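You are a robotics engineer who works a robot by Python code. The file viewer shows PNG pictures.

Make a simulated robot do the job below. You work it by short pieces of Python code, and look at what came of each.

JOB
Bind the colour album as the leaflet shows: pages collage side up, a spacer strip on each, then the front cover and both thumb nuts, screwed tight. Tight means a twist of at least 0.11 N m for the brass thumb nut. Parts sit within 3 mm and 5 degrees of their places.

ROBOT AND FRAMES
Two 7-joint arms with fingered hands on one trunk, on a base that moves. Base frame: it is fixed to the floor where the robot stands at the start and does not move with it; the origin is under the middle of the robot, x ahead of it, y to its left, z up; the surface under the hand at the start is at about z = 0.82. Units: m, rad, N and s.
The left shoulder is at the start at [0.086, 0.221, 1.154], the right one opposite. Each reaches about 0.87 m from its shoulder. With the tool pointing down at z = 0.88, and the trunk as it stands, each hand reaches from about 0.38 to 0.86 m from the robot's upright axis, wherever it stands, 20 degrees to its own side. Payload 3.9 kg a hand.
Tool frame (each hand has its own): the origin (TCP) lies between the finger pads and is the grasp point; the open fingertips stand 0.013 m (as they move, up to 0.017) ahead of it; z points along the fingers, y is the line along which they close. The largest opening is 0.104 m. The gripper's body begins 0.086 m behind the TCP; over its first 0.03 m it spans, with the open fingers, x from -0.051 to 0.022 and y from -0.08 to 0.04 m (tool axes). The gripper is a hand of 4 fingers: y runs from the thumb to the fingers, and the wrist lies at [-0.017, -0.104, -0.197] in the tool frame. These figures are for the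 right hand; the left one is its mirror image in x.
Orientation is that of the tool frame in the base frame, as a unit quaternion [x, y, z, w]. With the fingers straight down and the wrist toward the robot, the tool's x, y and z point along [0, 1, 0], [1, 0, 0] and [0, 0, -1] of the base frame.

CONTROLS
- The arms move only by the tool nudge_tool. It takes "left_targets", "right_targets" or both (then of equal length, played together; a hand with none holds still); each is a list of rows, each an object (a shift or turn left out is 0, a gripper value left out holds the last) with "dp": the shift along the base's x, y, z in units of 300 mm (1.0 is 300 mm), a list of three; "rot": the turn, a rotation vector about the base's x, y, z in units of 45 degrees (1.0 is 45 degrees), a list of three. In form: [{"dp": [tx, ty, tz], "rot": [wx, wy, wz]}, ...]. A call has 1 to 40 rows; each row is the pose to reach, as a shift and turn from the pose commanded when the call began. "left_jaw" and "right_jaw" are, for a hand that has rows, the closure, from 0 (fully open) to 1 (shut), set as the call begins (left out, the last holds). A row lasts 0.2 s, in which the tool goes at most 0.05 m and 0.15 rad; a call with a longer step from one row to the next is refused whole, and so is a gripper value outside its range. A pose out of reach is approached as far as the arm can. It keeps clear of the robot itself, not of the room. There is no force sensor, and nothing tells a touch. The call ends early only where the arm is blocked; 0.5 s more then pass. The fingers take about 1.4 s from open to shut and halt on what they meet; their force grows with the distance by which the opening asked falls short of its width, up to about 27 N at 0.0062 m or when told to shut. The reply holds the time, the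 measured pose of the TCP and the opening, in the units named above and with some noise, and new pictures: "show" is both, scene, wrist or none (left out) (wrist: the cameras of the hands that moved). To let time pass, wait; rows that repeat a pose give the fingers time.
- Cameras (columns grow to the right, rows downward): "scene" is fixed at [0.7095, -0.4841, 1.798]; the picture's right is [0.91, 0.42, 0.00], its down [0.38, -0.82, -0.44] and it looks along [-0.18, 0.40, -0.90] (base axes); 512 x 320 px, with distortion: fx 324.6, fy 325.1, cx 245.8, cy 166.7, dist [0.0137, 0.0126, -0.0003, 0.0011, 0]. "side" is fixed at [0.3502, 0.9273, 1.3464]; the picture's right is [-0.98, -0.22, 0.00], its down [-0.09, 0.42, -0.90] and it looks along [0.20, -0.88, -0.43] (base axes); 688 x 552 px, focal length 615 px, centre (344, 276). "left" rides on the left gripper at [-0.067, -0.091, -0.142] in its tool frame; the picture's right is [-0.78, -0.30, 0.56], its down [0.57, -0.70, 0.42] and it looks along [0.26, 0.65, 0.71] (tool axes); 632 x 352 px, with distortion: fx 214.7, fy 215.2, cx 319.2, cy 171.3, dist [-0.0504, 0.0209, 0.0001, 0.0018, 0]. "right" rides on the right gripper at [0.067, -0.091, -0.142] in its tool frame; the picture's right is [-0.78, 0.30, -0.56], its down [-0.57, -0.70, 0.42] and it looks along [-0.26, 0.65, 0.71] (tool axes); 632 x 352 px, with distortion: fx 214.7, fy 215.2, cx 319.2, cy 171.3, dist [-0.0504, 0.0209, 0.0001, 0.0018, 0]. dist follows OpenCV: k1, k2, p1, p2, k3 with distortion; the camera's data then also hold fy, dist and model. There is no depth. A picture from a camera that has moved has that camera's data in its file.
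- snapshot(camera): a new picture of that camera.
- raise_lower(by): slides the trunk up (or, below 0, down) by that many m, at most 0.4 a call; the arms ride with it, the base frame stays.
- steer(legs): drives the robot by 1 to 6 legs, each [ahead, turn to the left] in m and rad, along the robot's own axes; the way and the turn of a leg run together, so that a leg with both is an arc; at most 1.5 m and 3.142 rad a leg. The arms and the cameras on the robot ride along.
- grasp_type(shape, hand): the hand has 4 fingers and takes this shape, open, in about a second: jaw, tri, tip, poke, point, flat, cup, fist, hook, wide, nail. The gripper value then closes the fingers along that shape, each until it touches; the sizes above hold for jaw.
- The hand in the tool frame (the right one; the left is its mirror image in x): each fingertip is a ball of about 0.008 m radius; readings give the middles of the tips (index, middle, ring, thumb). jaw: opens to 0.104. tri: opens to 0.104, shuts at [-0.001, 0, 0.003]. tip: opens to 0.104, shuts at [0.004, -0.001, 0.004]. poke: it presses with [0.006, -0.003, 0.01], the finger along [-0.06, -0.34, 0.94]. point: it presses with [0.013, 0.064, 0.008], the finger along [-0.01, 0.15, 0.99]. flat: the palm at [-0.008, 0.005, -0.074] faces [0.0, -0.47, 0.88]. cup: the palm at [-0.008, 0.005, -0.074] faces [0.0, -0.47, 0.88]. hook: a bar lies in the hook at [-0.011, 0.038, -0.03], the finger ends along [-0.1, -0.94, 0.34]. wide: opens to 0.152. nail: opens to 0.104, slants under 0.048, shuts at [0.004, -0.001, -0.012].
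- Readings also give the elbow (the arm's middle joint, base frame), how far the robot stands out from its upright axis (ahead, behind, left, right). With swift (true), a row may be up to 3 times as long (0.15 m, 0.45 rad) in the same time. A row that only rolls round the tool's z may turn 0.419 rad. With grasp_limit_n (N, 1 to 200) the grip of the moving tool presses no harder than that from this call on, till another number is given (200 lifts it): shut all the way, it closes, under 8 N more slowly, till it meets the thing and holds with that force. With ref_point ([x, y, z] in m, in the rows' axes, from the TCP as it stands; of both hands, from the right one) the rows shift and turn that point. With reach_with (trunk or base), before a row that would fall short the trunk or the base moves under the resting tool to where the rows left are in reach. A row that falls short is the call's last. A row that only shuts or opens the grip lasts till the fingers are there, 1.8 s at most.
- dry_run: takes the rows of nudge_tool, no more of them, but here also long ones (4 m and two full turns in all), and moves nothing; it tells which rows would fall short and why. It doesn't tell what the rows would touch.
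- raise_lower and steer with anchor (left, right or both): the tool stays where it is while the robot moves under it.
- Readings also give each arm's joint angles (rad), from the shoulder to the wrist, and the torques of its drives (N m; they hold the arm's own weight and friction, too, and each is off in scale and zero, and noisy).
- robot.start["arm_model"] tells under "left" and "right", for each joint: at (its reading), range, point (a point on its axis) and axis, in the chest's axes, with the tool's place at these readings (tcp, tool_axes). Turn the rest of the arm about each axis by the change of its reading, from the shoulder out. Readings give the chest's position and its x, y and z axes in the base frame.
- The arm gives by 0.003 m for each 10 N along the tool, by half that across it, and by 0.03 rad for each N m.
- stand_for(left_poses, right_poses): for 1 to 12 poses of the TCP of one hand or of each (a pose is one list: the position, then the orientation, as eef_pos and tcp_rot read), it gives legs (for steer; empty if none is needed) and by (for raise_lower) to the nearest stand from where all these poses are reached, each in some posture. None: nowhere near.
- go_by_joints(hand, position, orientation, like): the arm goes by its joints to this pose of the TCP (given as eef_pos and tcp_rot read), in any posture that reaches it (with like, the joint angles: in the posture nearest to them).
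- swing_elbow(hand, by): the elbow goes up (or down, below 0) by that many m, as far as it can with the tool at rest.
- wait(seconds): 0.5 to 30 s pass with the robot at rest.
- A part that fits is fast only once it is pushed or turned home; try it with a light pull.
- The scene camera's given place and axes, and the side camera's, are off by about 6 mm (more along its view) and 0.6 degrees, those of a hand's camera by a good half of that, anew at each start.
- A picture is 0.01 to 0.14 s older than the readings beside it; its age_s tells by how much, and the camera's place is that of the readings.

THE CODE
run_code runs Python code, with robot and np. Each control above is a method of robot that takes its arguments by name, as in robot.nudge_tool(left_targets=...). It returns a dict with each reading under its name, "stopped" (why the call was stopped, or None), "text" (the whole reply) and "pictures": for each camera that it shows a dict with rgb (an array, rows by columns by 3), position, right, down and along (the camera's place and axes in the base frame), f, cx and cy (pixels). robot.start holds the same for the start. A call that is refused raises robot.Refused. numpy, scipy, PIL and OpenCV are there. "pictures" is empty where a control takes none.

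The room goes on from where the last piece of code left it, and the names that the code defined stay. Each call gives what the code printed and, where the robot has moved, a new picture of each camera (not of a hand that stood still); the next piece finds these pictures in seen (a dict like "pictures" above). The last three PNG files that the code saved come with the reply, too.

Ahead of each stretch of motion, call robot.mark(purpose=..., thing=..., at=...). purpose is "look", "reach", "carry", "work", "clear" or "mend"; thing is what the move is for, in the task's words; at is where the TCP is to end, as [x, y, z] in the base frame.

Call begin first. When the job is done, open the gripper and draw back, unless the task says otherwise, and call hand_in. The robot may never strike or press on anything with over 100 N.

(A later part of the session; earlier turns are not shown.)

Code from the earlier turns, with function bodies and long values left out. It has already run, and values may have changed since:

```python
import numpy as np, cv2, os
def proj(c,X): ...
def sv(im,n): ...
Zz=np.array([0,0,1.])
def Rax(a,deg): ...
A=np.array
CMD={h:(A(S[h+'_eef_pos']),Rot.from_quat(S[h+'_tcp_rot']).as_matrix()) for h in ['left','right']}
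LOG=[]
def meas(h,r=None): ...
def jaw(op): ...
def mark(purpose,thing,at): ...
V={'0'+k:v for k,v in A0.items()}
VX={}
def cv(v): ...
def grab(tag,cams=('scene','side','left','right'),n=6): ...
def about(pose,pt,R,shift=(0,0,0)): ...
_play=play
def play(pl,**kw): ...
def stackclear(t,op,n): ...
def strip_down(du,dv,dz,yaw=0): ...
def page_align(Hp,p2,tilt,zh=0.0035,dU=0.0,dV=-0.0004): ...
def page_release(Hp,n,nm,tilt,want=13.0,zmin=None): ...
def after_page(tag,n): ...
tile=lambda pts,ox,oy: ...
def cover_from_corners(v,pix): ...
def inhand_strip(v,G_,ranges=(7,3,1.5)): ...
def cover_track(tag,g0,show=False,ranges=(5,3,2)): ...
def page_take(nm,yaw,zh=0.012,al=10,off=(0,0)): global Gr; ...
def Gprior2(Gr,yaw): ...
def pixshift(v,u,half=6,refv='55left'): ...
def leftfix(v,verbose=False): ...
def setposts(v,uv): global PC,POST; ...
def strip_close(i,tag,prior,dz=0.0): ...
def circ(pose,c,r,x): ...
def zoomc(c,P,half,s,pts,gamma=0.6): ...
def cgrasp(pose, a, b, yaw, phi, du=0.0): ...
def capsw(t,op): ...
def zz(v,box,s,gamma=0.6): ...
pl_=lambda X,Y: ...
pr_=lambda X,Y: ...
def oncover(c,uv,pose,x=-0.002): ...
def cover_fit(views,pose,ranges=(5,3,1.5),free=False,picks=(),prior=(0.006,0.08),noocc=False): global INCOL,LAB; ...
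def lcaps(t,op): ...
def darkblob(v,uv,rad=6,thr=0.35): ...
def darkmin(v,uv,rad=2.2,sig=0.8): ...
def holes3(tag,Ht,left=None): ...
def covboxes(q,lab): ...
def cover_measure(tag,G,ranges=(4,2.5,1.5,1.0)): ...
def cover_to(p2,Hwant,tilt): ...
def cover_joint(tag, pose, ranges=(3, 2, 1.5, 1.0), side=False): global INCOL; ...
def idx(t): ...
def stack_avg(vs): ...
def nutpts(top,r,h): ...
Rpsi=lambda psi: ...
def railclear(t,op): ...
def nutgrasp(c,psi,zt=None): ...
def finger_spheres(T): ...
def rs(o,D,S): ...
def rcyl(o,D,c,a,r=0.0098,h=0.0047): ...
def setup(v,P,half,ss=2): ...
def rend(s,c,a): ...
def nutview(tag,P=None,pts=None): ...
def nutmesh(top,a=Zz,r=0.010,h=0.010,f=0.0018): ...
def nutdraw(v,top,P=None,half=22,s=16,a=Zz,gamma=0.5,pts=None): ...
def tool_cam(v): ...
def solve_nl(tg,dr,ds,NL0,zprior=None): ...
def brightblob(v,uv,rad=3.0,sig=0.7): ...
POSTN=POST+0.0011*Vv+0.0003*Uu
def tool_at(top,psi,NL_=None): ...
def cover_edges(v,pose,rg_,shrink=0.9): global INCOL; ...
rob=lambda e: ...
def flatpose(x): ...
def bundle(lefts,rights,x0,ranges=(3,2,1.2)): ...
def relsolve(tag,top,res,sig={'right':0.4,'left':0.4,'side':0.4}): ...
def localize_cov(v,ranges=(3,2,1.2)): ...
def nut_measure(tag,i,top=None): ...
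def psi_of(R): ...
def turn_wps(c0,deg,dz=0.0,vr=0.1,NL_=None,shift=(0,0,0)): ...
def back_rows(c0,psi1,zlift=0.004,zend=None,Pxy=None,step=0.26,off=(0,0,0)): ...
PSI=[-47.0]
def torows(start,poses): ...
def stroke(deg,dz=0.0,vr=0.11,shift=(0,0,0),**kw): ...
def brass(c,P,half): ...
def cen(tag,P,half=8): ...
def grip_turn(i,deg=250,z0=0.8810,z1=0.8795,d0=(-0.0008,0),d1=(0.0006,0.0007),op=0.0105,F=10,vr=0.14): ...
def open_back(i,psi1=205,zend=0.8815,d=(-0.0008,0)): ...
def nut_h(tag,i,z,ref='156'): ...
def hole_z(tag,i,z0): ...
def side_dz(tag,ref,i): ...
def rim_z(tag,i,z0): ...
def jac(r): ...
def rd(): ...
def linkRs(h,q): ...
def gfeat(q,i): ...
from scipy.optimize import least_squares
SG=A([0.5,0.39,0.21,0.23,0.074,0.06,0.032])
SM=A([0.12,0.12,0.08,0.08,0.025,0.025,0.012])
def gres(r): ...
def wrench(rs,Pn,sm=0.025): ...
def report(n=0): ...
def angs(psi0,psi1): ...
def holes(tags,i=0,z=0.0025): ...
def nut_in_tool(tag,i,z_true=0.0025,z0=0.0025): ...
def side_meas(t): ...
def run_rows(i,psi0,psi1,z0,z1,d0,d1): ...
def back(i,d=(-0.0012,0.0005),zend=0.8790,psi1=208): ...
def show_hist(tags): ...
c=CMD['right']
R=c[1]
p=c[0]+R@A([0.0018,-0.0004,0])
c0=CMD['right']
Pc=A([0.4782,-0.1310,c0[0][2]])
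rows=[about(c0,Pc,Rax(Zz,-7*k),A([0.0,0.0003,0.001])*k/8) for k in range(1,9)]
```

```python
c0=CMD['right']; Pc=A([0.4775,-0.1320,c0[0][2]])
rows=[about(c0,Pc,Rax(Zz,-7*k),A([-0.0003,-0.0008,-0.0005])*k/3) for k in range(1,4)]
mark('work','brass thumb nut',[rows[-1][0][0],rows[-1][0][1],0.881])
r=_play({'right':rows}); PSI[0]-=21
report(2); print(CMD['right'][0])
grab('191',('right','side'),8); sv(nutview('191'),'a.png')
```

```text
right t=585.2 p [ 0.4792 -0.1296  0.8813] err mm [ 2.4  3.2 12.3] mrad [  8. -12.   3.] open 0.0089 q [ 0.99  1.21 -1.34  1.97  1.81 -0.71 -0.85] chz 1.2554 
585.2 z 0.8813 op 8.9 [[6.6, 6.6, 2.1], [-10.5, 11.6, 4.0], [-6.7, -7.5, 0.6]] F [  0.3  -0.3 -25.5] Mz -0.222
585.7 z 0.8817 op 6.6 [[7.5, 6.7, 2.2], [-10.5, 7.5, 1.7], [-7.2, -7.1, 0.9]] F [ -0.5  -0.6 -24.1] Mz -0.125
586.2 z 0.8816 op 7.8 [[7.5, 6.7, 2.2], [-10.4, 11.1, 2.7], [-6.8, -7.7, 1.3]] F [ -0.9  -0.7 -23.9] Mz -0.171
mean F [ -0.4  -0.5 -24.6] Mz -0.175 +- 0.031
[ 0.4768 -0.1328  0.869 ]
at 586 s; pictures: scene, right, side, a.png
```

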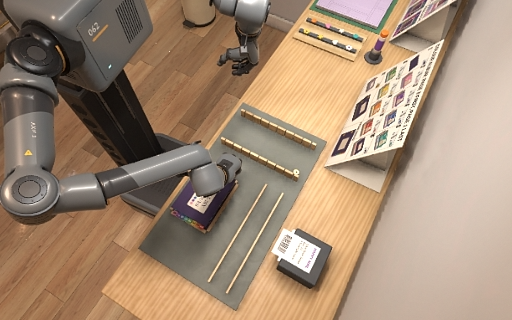

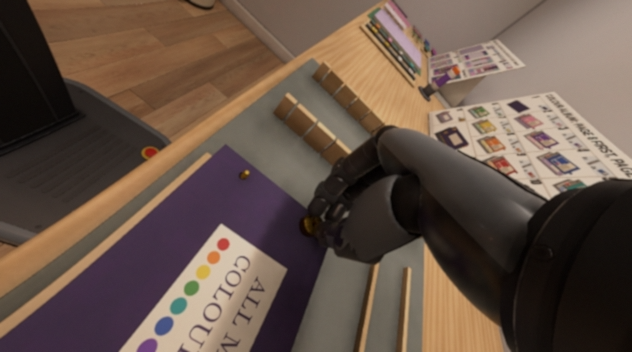

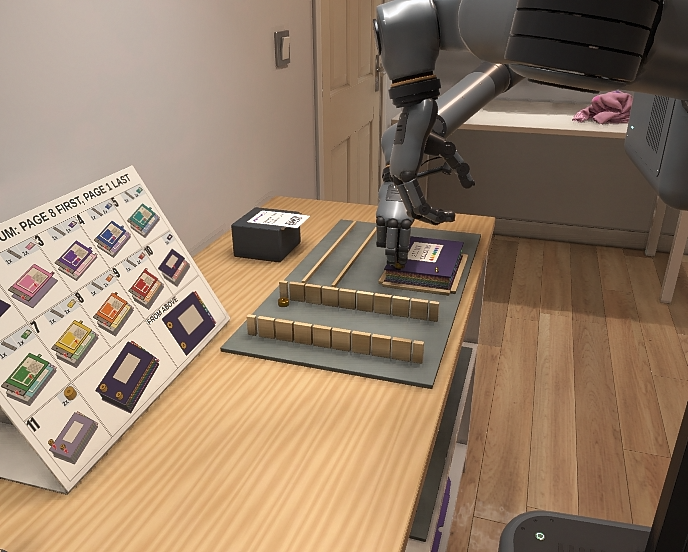

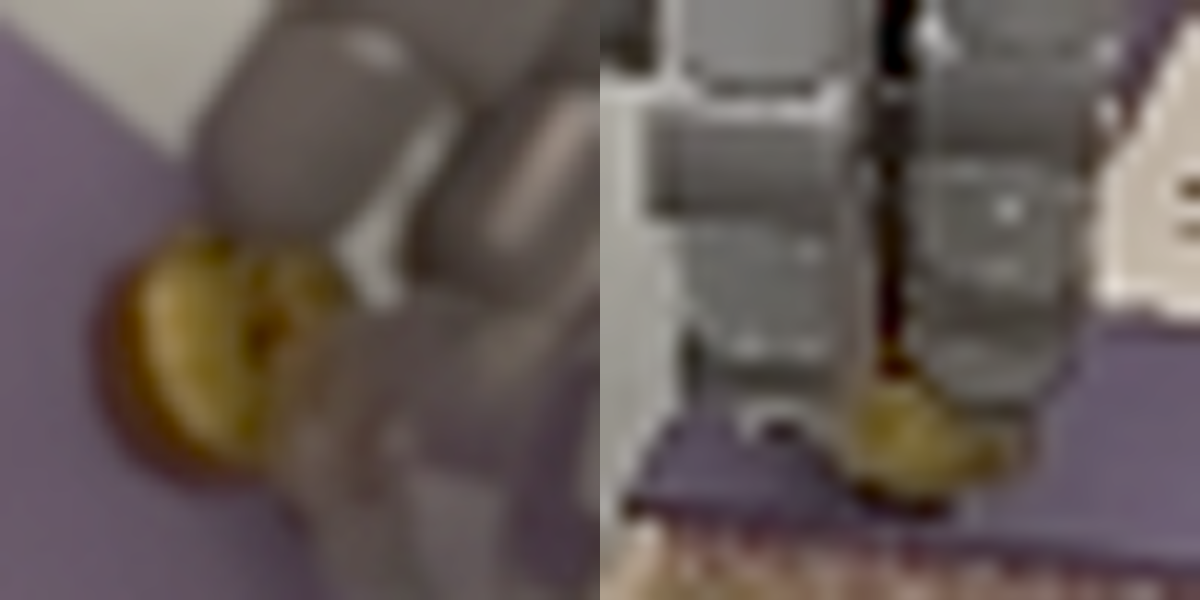

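```python
def tool_overlay(t,n,half=20,s=12):
    v=t+'right'; VX.setdefault(v,np.zeros(6)); tl=tool_cam(v); top=tl[0]+tl[1]@A(n)*1e-3
    return nutdraw(v,top,P=tl[0]+tl[1]@A([-0.001,0,0.008]),half=half,s=s)
guess={'188':(-3,-0.5,8.3),'189':(-1.4,1.1,8.6),'190':(-0.3,-2.2,8.6),'191':(1.2,-2.4,8.2)}
sv(np.hstack([tool_overlay(t,n) for t,n in guess.items()]),'a.png')
v='190right'; tl=tool_cam(v); P=tl[0]+tl[1]@A([-0.001,0,0.008]); print([(proj(cv(v),P+tl[1][:,k]*0.001)-proj(cv(v),P))[0].round(2) for k in range(3)])
```

```text
[array([-0.9, -0.6]), array([ 0.35, -0.98]), array([-0.64,  0.3 ])]
at 586 s; pictures: a.png
```

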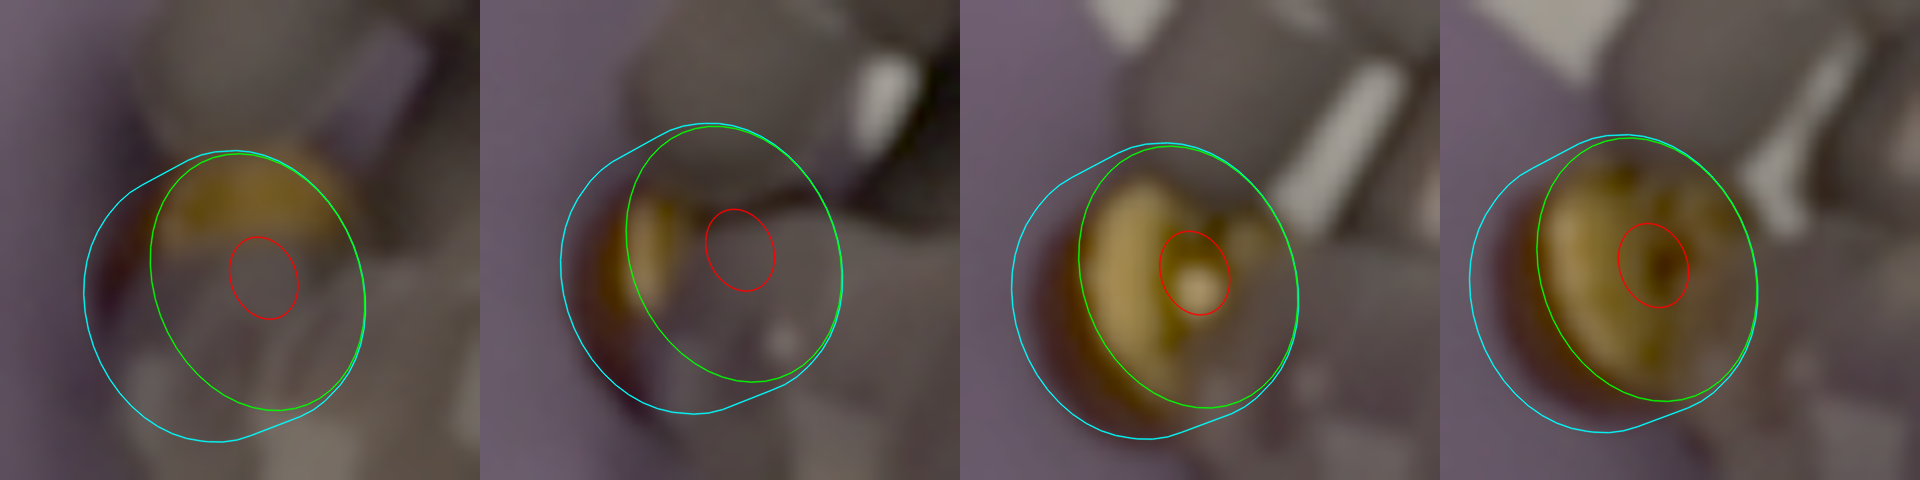

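```python
c0=CMD['right']; R=Rpsi(208); pe=A([0.4809,-0.1330,0.8905])-R@A([-0.0005,0.0008,0])*1.3
rows=[(A([0.4785,-0.1315,0.886]),c0[1])]+[(A([0.4785,-0.1315,0.892])+(pe-A([0.4785,-0.1315,0.892]))*k/9,Rpsi(PSI[0]+(208-PSI[0])*k/9)) for k in range(0,10)]
mark('reach','brass thumb nut',pe)
r=_play({'right':rows[:2]},rjaw=jaw(0.007),grasp_limit_n=12)
rows2=[(pe,Rpsi(PSI[0]+5))]+[(pe,Rpsi(p)) for p in np.linspace(PSI[0]+5,208,10)[1:]]
play({'right':rows2}); PSI[0]=208
report(0)
grab('192',('right','side'),12); print(localize_cov('192right')); tl=tool_cam('192right'); print('nut in tool',(tl[1].T@(POSTN[0]+0.0025*Zz-tl[0])*1e3).round(1)); show_hist(['187','192'])
sv(np.hstack([nutdraw('192right',POSTN[0]+0.0025*Zz,half=20,s=14),nutdraw('192side',POSTN[0]+0.0025*Zz,half=14,s=20)]),'a.png')
```

```text
right t=587.3 p [ 0.4787 -0.1307  0.891 ] err mm [ 0.2  0.8 -1. ] mrad [ 2. -2. -3.] open 0.0065 q [ 1.    1.23 -1.33  2.    1.81 -0.73 -0.82] chz 1.2546 
right t=589.8 p [ 0.4808 -0.1333  0.8889] err mm [-1.3 -0.2 -1.6] mrad [-1.  3. -2.] open 0.0068 q [ 1.22  0.68 -1.42  1.56  1.75 -1.82 -2.5 ] chz 1.2567 
589.8 z 0.8889 op 6.8 [[8.7, 11.7, 3.5], [-10.9, 10.9, 4.7], [-0.5, -11.6, 3.5]] F [ 0.3 -0.4  0.2] Mz -0.03
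(106, 0.08, [-1.0, -1.1, -0.7, -0.1, -0.7, -0.9])
nut in tool [-3.7  0.8 15.3]
187 nut [-0.04  1.26] spine -0.07 drop mm 2.75 rim (1.89, 0.67)
192 nut [-0.38  1.12] spine 0.11 drop mm 2.18 rim (1.84, -0.19)
at 590 s; pictures: scene, right, side, a.png
```

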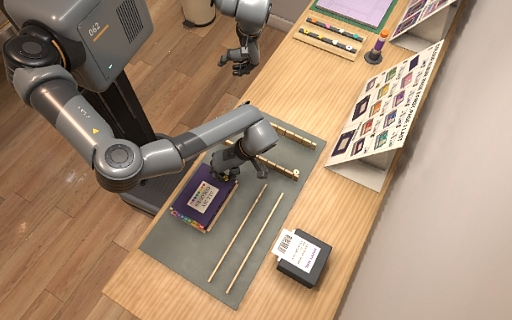

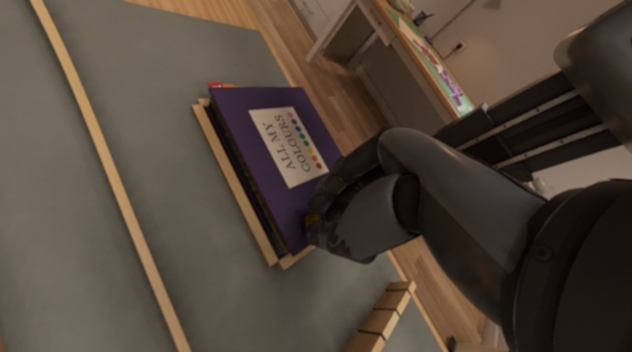

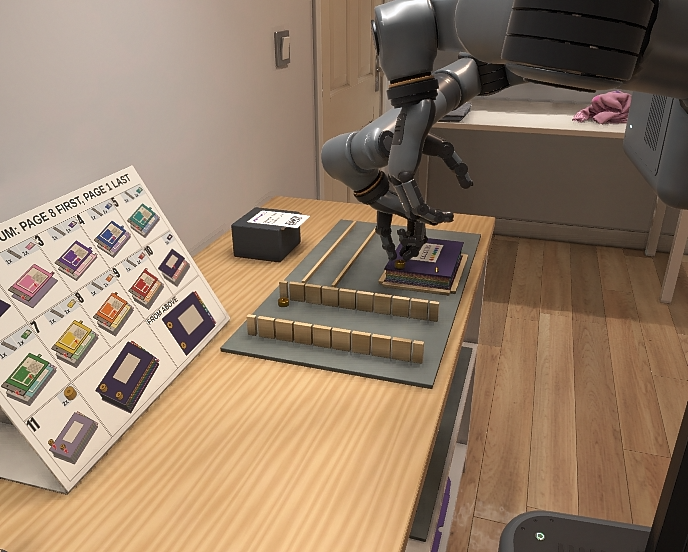

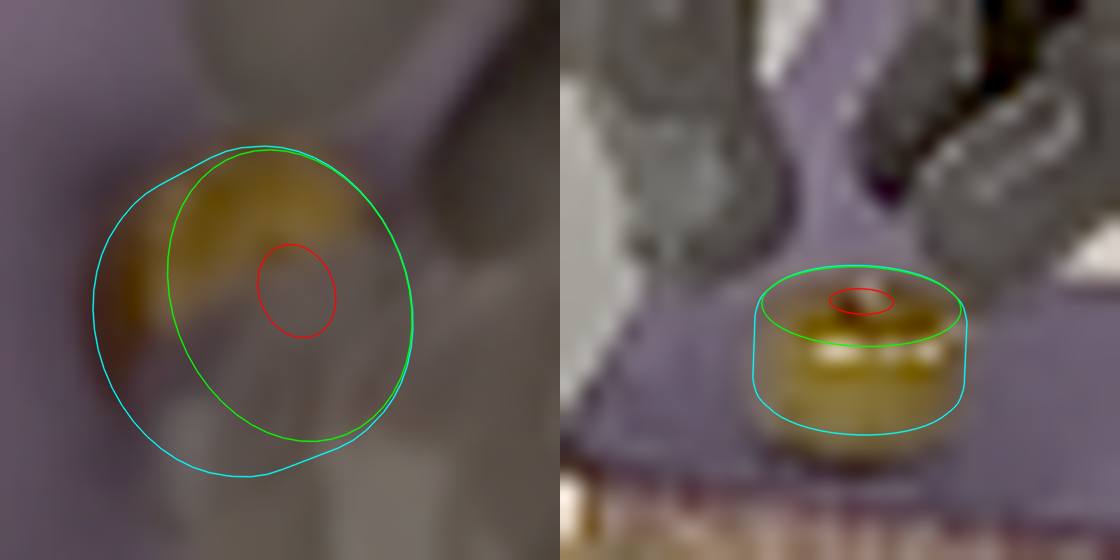

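```python
KP=[(208,(0.4809,-0.1330),(-0.5,0.8),(0.3,0.35)),(166,(0.4788,-0.1328),(-0.9,0.9),(-0.1,-0.1)),(110,(0.4771,-0.1322),(-1.5,2.5),(0,-0.6)),(89,(0.4768,-0.1328),(-2.5,2.2),(-0.6,-0.8))]
kp=A([np.r_[ps,A(c)-(Rpsi(ps)@A([d[0],d[1],0]))[:2]*1.3e-3+A(e)*1e-3] for ps,c,d,e in KP])[::-1]
def press_pose(psi,z,off=(0,0)): return (A([np.interp(psi,kp[:,0],kp[:,1])+off[0],np.interp(psi,kp[:,0],kp[:,2])+off[1],z]),Rpsi(psi))
print(kp.round(4))
rows=[press_pose(208,z) for z in (0.884,0.878,0.872,0.8670)]
mark('work','brass thumb nut',[*press_pose(110,0)[0][:2],0.881])
r=_play({'right':rows},rjaw=jaw(0.007),grasp_limit_n=16); report(0)
rows=[press_pose(208-7*k,0.8670-0.0012*k/14) for k in range(1,15)]
r=_play({'right':rows}); PSI[0]=110
report(2)
grab('193',('right','side'),8); sv(np.hstack([tool_overlay('193',(-3,1,8.5),s=15),nutview('193')[:,600:]]),'a.png')
```

```text
[[ 89.       0.4729  -0.1364]
 [110.       0.4764  -0.1365]
 [166.       0.4796  -0.1343]
 [208.       0.4824  -0.1327]]
right t=591.0 p [ 0.4795 -0.1352  0.8812] err mm [-2.9 -2.5 14.2] mrad [-1.  3. -0.] open 0.0106 q [ 1.22  0.67 -1.45  1.53  1.75 -1.81 -2.52] chz 1.2573 
591.0 z 0.8812 op 10.6 [[8.7, 11.7, 3.5], [-10.9, 9.3, -0.8], [0.0, -13.5, 3.2]] F [  7.5   3.8 -33.8] Mz -0.181
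right t=594.3 p [ 0.4713 -0.1324  0.8837] err mm [-5.1  4.1 17.9] mrad [16. -9.  7.] open 0.0078 q [ 0.96  1.1  -1.25  1.82  1.97 -1.   -1.28] chz 1.2589 
594.3 z 0.8837 op 7.8 [[8.7, 11.7, 3.5], [-11.4, 9.4, 2.4], [-0.1, -12.8, 2.7]] F [ 11.4   1.  -37.8] Mz -0.212
594.8 z 0.8838 op 6.9 [[8.7, 11.7, 3.5], [-11.6, 9.8, 2.6], [0.3, -11.2, 3.1]] F [ 10.6   1.4 -37. ] Mz -0.195
595.3 z 0.8835 op 6.9 [[8.7, 11.7, 3.5], [-11.6, 9.8, 2.6], [0.3, -11.2, 3.1]] F [ 10.3   1.4 -37.9] Mz -0.214
mean F [ 10.8   1.4 -37.7] Mz -0.205 +- 0.029
at 595 s; pictures: scene, right, left, side, a.png
```

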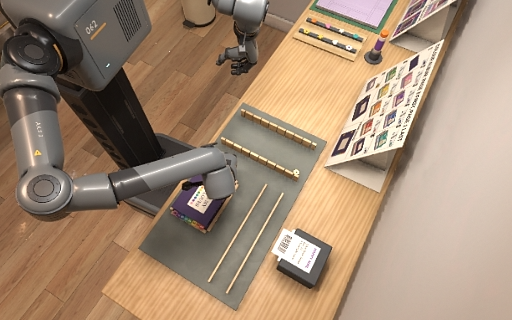

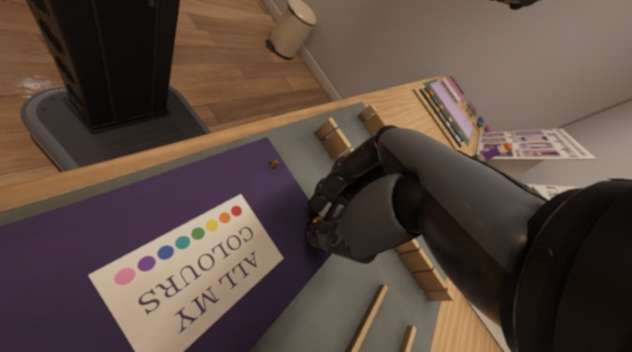

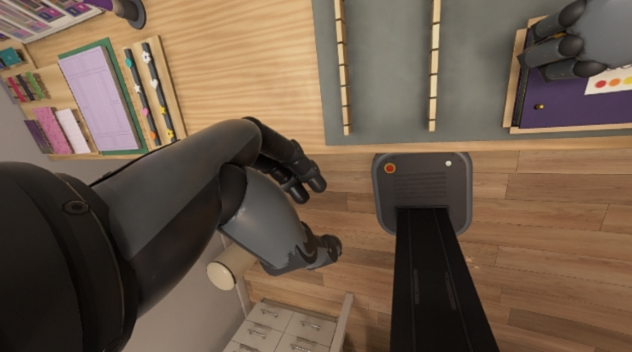

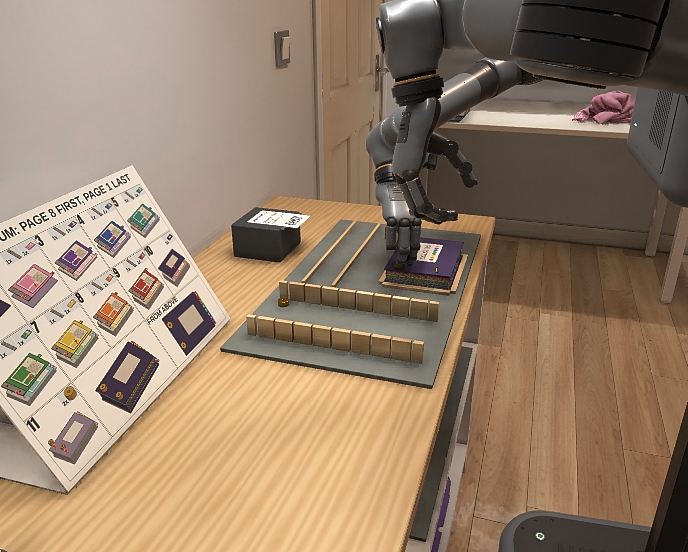

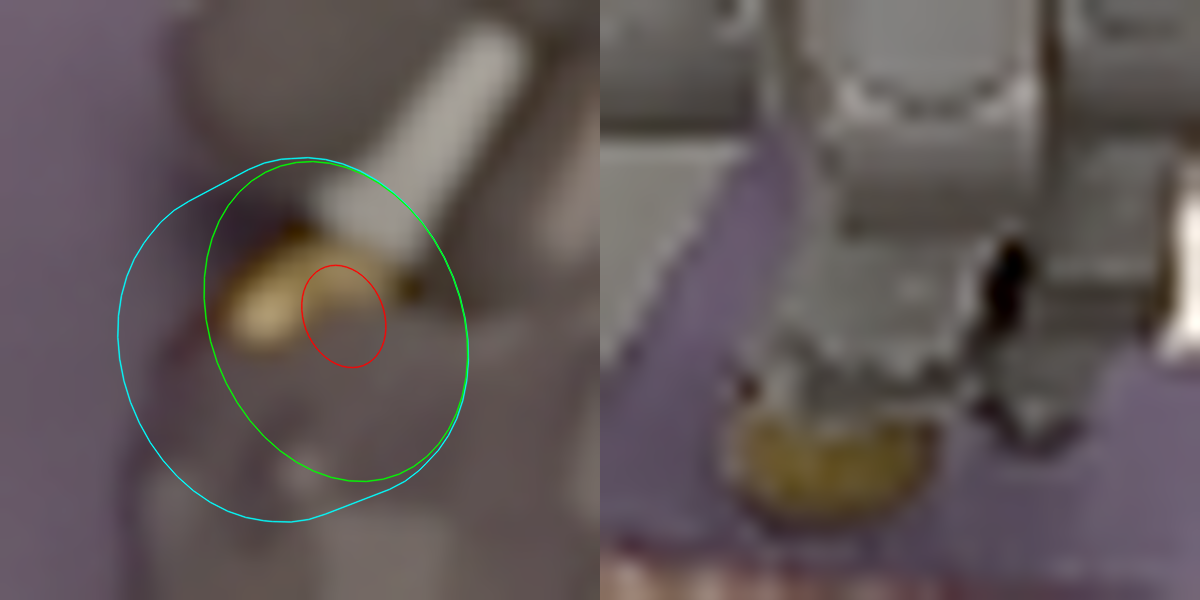

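```python
c0=CMD['right']; c1=(A([0.4745,-0.1335,0.8960]),c0[1])
mark('clear','brass thumb nut',c1[0])
r=_play({'right':[(A([0.4735,-0.1335,0.882]),c0[1]),c1]})
def twist(rs,cop,nut,sc=0.002,zc=0.874):
    # unknown: force (tool axes), twist about the nut axis, centre of pressure (prior cop)
    e=np.mean([gres(r) for r in rs],0); p,R,P,J=jac(rs[-1]); sg=np.sqrt(SG**2/len(rs)+SM**2)
    zt=p[2]-zc; Pn=p+R@A([nut[0]*1e-3,nut[1]*1e-3,zt]); Jn=np.r_[np.cross(J[3:].T,Pn-P).T,J[3:]]
    def f(x):
        F=x[:3]; c=x[4:6]-A(nut)*1e-3; M=A([c[1]*F[2],-c[0]*F[2],x[3]])
        return np.r_[(Jn.T@np.r_[R@F,R@M]-e)/sg,(x[4:6]-A(cop)*1e-3)/sc]
    s=least_squares(f,np.r_[0,0,20,0,A(cop)*1e-3],x_scale=[1,1,1,0.01,0.001,0.001]); C=np.linalg.inv(s.jac.T@s.jac)
    return 'F',s.x[:3].round(1),'twist',s.x[3].round(3),'+-',np.sqrt(C[3,3]).round(3),'cop',(s.x[4:]*1e3).round(1),'chi2',round(2*s.cost,1)
# readings taken with wait were not logged, so use the last one of each move
for r in LOG[-14:]: print(r['t'],r['right_eef_pos'][2],(A(r['right_fingertips'])[[0,1,3]]*1e3).round(1).tolist())
byt={r['t']:r for r in LOG}
for t,cop,nut in ((577.4,(-7,4),(-3,-0.3)),(580.0,(-5.5,0),(-2.6,0.1)),(583.6,(-4.2,1),(-1.5,-1.5)),(585.2,(-2.7,-2),(0,-1.2)),(591.0,(-8.5,6),(-3.2,1)),(594.3,(-10,6),(-6.5,-2.5)),(481.4,(-2.5,0),(-1,-2))):
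    print(t,*twist([byt[t]],cop,nut))
```

```text
right t=596.8 p [ 0.4747 -0.1342  0.8934] err mm [ 0.2 -0.7 -2.6] mrad [-1. -4. -3.] open 0.0086 q [ 0.98  1.12 -1.24  1.85  1.96 -1.02 -1.23] chz 1.2588 
559.5 0.8773 [[8.3, 27.4, 4.3], [-10.7, 27.1, 3.7], [0.0, -28.1, 3.2]]
564.1 0.8768 [[7.7, 11.9, 3.9], [-11.8, 12.8, 4.0], [0.4, -12.6, 3.0]]
568.6 0.8758 [[7.8, 11.8, 4.1], [-11.8, 12.8, 4.0], [0.2, -14.7, 3.4]]
574.2 0.8784 [[9.2, 26.1, 4.2], [-11.1, 27.1, 3.7], [0.4, -27.8, 3.3]]
574.9 0.8873 [[9.3, 23.2, 4.0], [-10.7, 23.7, 3.5], [-0.2, -23.2, 2.8]]
577.4 0.8809 [[8.3, 12.2, 3.3], [-11.4, 8.2, 0.3], [0.0, -13.4, 3.1]]
580.0 0.8823 [[8.1, 9.1, 4.0], [-11.1, 8.3, -0.2], [-2.1, -6.7, 0.4]]
583.6 0.8818 [[6.5, 5.7, 1.9], [-11.4, 7.2, 0.4], [-6.0, -8.0, 1.4]]
585.2 0.8813 [[6.6, 6.6, 2.1], [-10.5, 11.6, 4.0], [-6.7, -7.5, 0.6]]
587.3 0.891 [[8.3, 11.0, 3.8], [-10.9, 10.9, 4.7], [-0.5, -11.6, 3.5]]
589.8 0.8889 [[8.7, 11.7, 3.5], [-10.9, 10.9, 4.7], [-0.5, -11.6, 3.5]]
591.0 0.8812 [[8.7, 11.7, 3.5], [-10.9, 9.3, -0.8], [0.0, -13.5, 3.2]]
594.3 0.8837 [[8.7, 11.7, 3.5], [-11.4, 9.4, 2.4], [-0.1, -12.8, 2.7]]
596.8 0.8934 [[8.7, 11.7, 3.5], [-11.1, 12.8, 3.7], [0.3, -11.2, 3.1]]
577.4 F [-2.  -6.  31.4] twist 0.012 +- 0.05 cop [-7.   3.8] chi2 7.4
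580.0 F [-6.3 -0.4 30.2] twist 0.034 +- 0.048 cop [-5.4  0.1] chi2 7.0
583.6 F [-2.   0.2 26.3] twist 0.25 +- 0.048 cop [-3.7  1.5] chi2 12.0
585.2 F [-0.2 -0.6 25.5] twist 0.193 +- 0.051 cop [-2.2 -2.6] chi2 6.9
591.0 F [-1.2 -8.  33.9] twist -0.077 +- 0.051 cop [-10.7   5.5] chi2 14.2
594.3 F [-12.2  -2.6  38.4] twist 0.072 +- 0.055 cop [-9.   6.6] chi2 17.4
481.4 F [ 0.2 -1.1 14.9] twist 0.128 +- 0.042 cop [-2.4  0. ] chi2 0.2
at 597 s; pictures: scene, right, left, side
```

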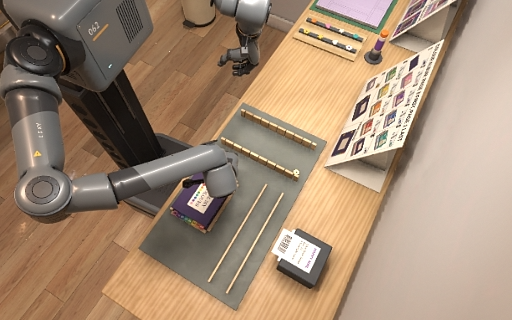

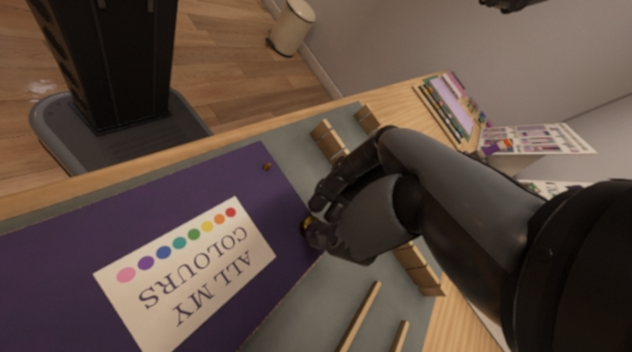

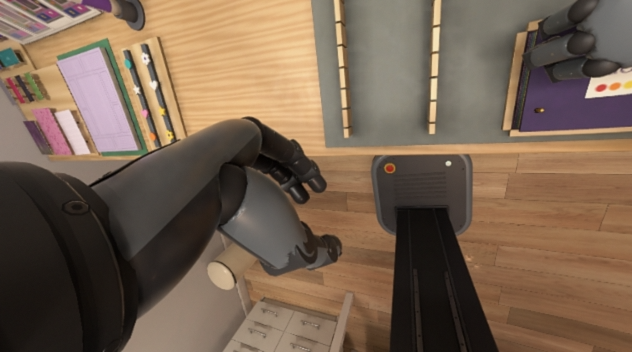

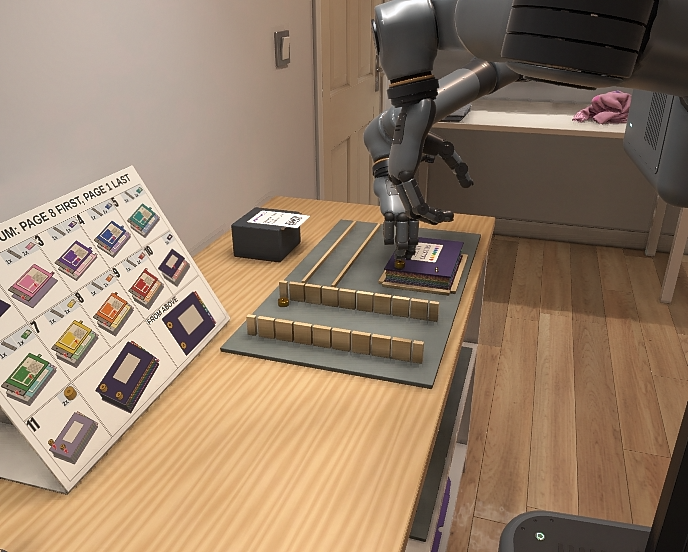

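```python
pe=A([0.4790,-0.1320,0.893])
mark('reach','brass thumb nut',pe)
r=robot.grasp_type(shape='nail',hand='right'); LAST=r; LOG.append(r); print(r['right_opening'],r['right_fingertips'])
rows=[(CMD['right'][0]+(pe-CMD['right'][0])*k/9,Rpsi(110+(188-110)*k/9)) for k in range(1,10)]
play({'right':rows},rjaw=jaw(0.030),grasp_limit_n=10); PSI[0]=188
print(LAST['right_opening'],LAST['right_fingertips'])
grab('194',('right','side'),12)
tl=meas('right'); pts=A([tl[0]+tl[1]@A(q) for q in LAST['right_fingertips']])
sv(np.hstack([zoomc(cv('194side'),POSTN[0]+0.022*Zz,32,14,pts,0.55),zoomc(cv('194right'),tl[0],56,8,pts,0.5)]),'a.png')
```

```text
0.0913 [[0.0121, 0.0572, 0.0025], [-0.011, -0.0033, -0.0441], [-0.0303, -0.0069, -0.0543], [-0.0004, -0.0581, 0.0023]]
right t=600.4 p [ 0.4804 -0.1328  0.8923] err mm [ 1.4 -0.8 -0.7] mrad [ 0. -3. -5.] open 0.0294 q [ 1.18  0.73 -1.36  1.54  1.86 -1.75 -2.25] chz 1.2561 
0.0294 [[0.0091, 0.0213, -0.0119], [-0.011, -0.0044, -0.0468], [-0.0303, -0.0069, -0.0543], [0.0011, -0.0238, -0.0126]]
at 600 s; pictures: scene, right, side, a.png
```

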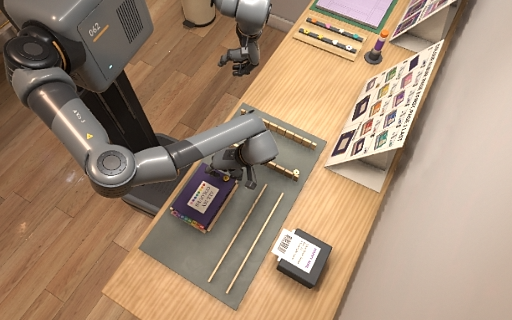

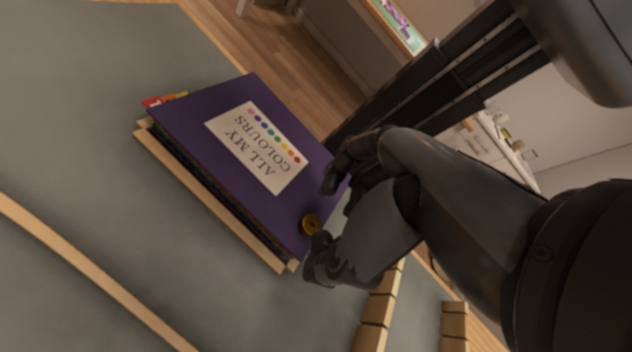

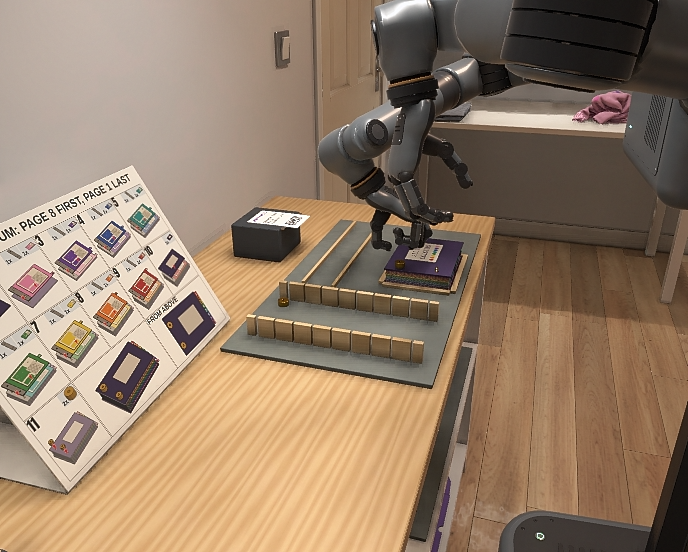

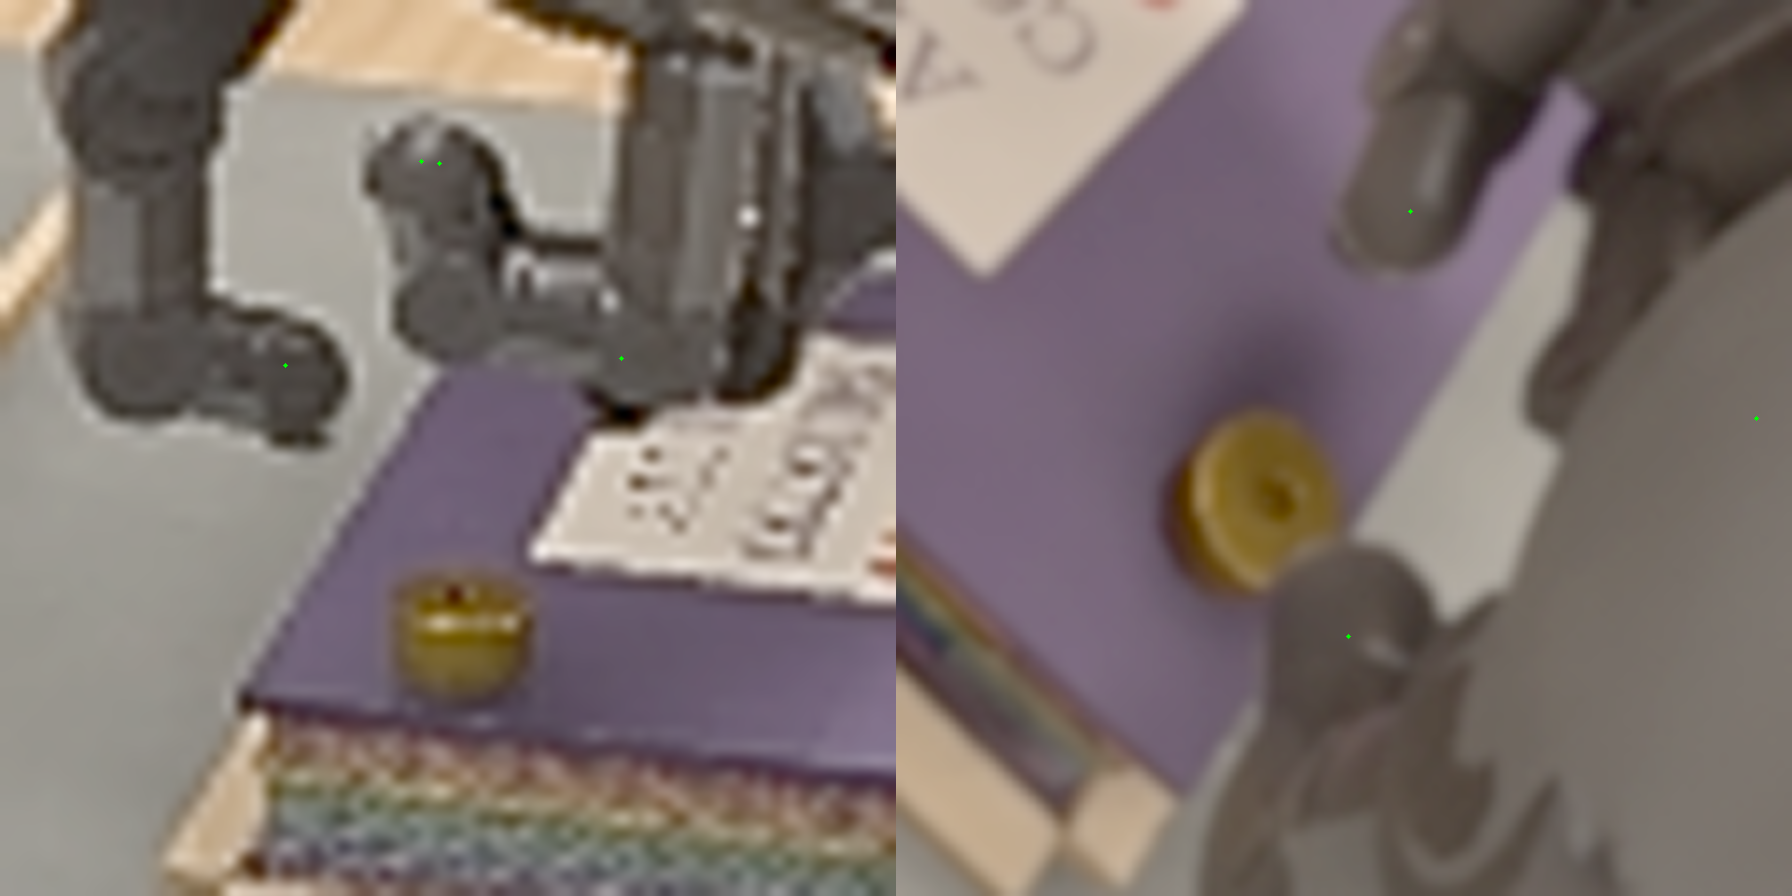

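```python
print(localize_cov('194right')); n,rz=nut_in_tool('194',0); print(n,rz)
c=CMD['right']; R=c[1]; NN=A([0.0045,-0.001,0.0])
p=c[0]+R@(A([n[0],n[1],0])*1e-3-NN); print(p, 'z for tips',c[0][2]-(n[2]*1e-3+0.0085))
```

```text
(274, 0.15, [-1.1, -0.2, -1.3, -0.2, 0.3, 4.4])
[-2.1  1.8 18.6] (1.55, 0.04, 1.03, 37)
[ 0.4753 -0.1259  0.893 ] z for tips 0.8659
at 600 s; pictures: none, as the robot has not moved
```

```python
R=CMD['right'][1]; rows=[(A([p[0],p[1],z]),R) for z in (0.886,0.876,0.869,0.8659)]
mark('work','brass thumb nut',rows[-1][0])
play({'right':rows})
grab('195',('right','side'),8)
play({'right':[rows[-1]]*3},rjaw=jaw(0.004),grasp_limit_n=10)
def rep2(n=0,nut=(4.5,-1)):
    rs=[LAST]
    for k in range(n): rs.append(robot.wait(seconds=0.5))
    for r in rs:
        m=meas('right',r); x,s=wrench(r,m[0]+m[1]@A([nut[0]*1e-3,nut[1]*1e-3,-0.006])); tp=A(r['right_fingertips'])[[0,3]]*1e3
        print(r['t'],r['right_eef_pos'],'op',round(r['right_opening']*1e3,1),tp.round(1).tolist(),'F tool',(m[1].T@x[:3]).round(1),'twist',-x[5].round(3))
    if n: x,s=wrench(rs,m[0]+m[1]@A([nut[0]*1e-3,nut[1]*1e-3,-0.006])); print('mean F',(m[1].T@x[:3]).round(1),'twist',-x[5].round(3),'+-',s[5].round(3))
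def nview(t):
    tl=meas('right',V[t+'right']['rd']); P=tl[0]+tl[1]@A([0.0045,-0.001,-0.008])
    return np.hstack([zoomc(cv(t+'right'),P,36,8,None,0.5),zoomc(cv(t+'side'),P,24,12,None,0.55)])
rep2(0); grab('196',('right','side'),8); sv(np.vstack([nview('195'),nview('196')]),'a.png')
```

```text
right t=601.7 p [ 0.4745 -0.1272  0.8652] err mm [-0.8 -1.3 -0.7] mrad [-3. -3. -5.] open 0.0295 q [ 1.14  0.69 -1.38  1.5   1.82 -1.72 -2.26] chz 1.256 
right t=603.3 p [ 0.4759 -0.1265  0.8663] err mm [ 0.6 -0.6  0.4] mrad [ 0. -3. -5.] open 0.0143 q [ 1.14  0.69 -1.37  1.5   1.82 -1.72 -2.26] chz 1.2561 
603.3 [0.4759, -0.1265, 0.8663] op 14.3 [[8.4, 12.5, -12.3], [1.6, -18.1, -14.4]] F tool [-0.   0.1 -0. ] twist 0.057
at 603 s; pictures: scene, right, side, a.png
```

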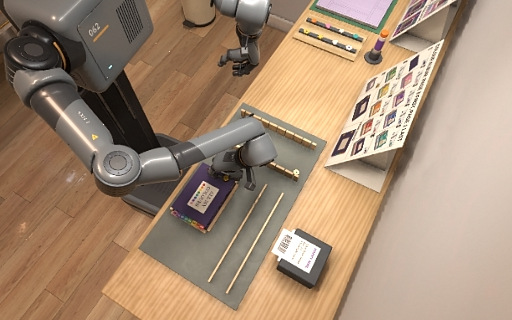

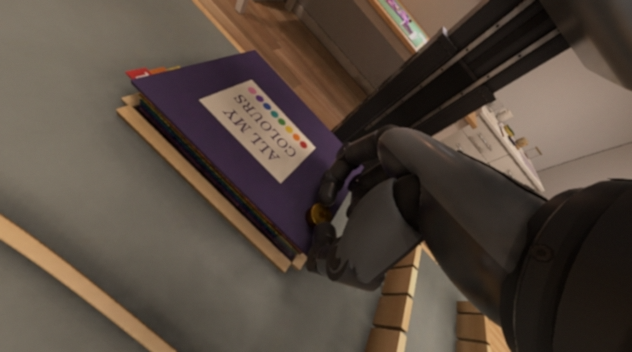

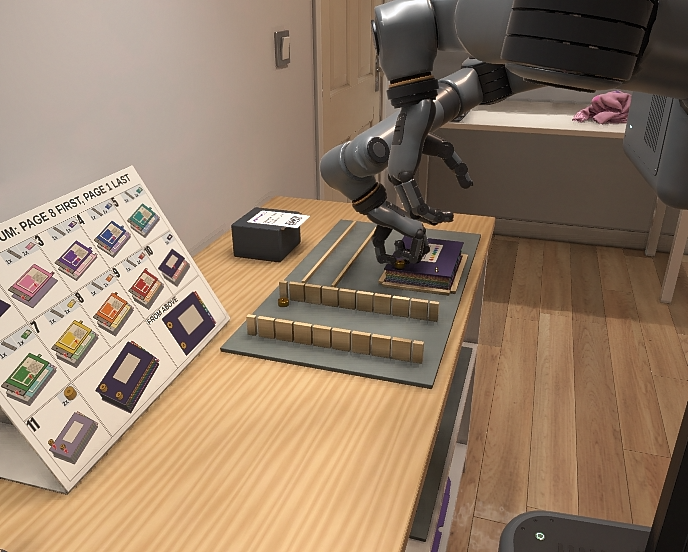

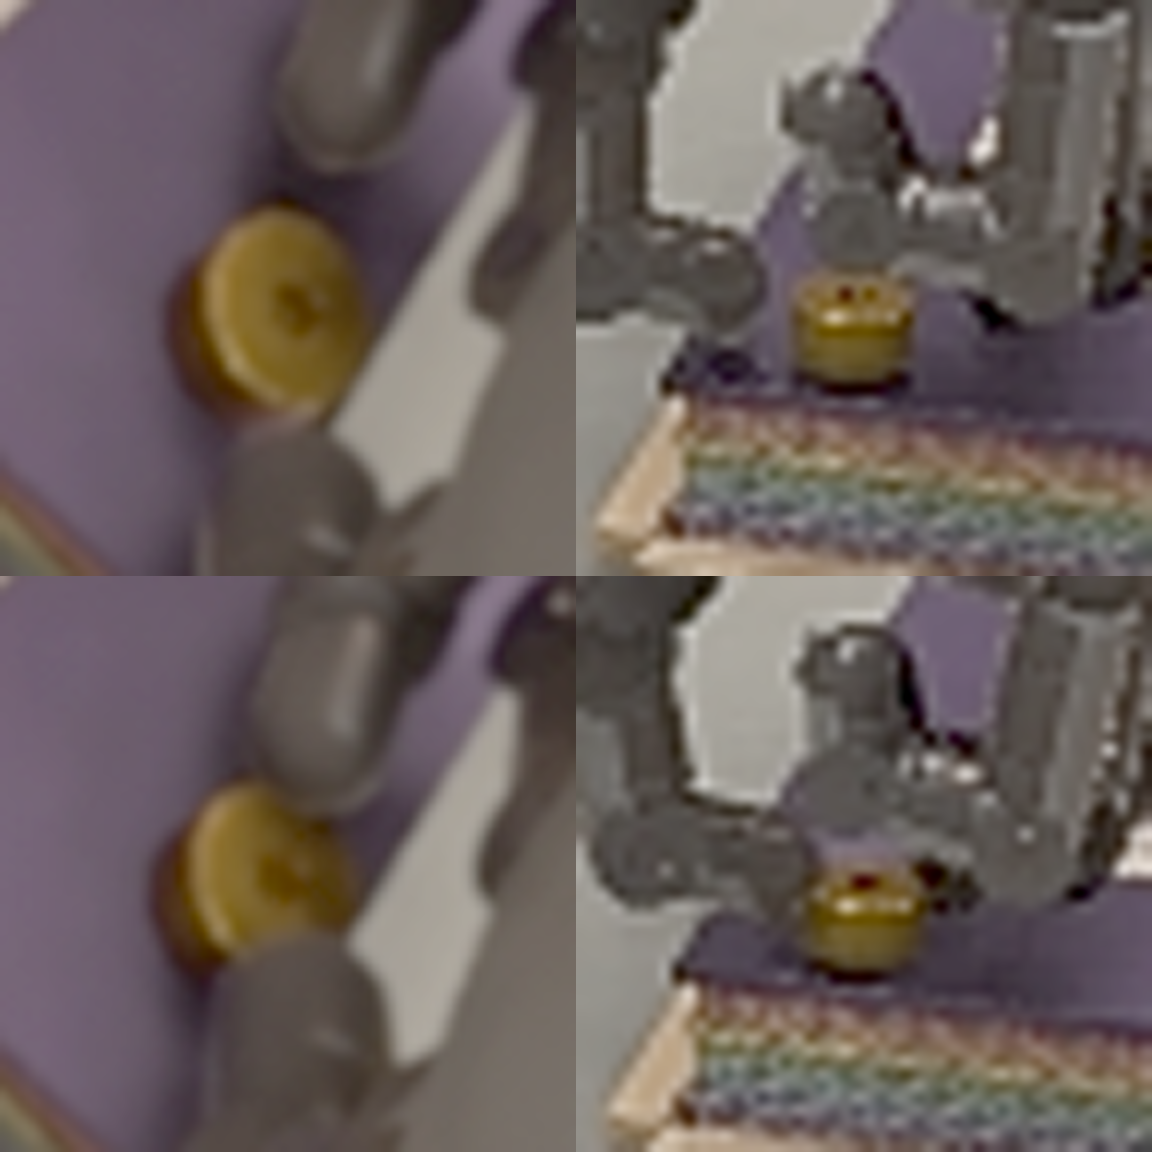

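```python
NN=A([0.0053,-0.0026,0.0])
c0=CMD['right']; Pc=c0[0]+c0[1]@NN; print(Pc)
rows=[about(c0,Pc,Rax(Zz,-7*k),np.zeros(3)) for k in range(1,6)]
mark('work','brass thumb nut',rows[-1][0])
r=_play({'right':rows}); PSI[0]-=35
rep2(2,(5.3,-2.6)); grab('197',('right','side'),8); sv(np.vstack([nview('196'),nview('197')]),'a.png')
```

```text
[ 0.4786 -0.1307  0.8659]
right t=604.7 p [ 0.4769 -0.1243  0.8676] err mm [-1.8  0.5  1.7] mrad [-4. -0. -3.] open 0.0109 q [ 1.06  0.81 -1.28  1.53  1.94 -1.48 -1.84] chz 1.258 
604.7 [0.4769, -0.1243, 0.8676] op 10.9 [[8.3, 11.1, -12.5], [-2.2, -16.5, -13.1]] F tool [ 0.4 -2.6  2.3] twist 0.126
605.2 [0.4769, -0.1243, 0.8676] op 10.9 [[8.3, 11.1, -12.5], [-2.2, -16.5, -13.1]] F tool [ 0.9 -2.7  2.7] twist 0.042
605.7 [0.4769, -0.1243, 0.8675] op 10.9 [[8.3, 11.1, -12.5], [-2.2, -16.5, -13.1]] F tool [ 0.8 -2.8  2. ] twist 0.05
mean F [ 0.7 -2.7  2.3] twist 0.073 +- 0.028
at 606 s; pictures: scene, right, side, a.png
```

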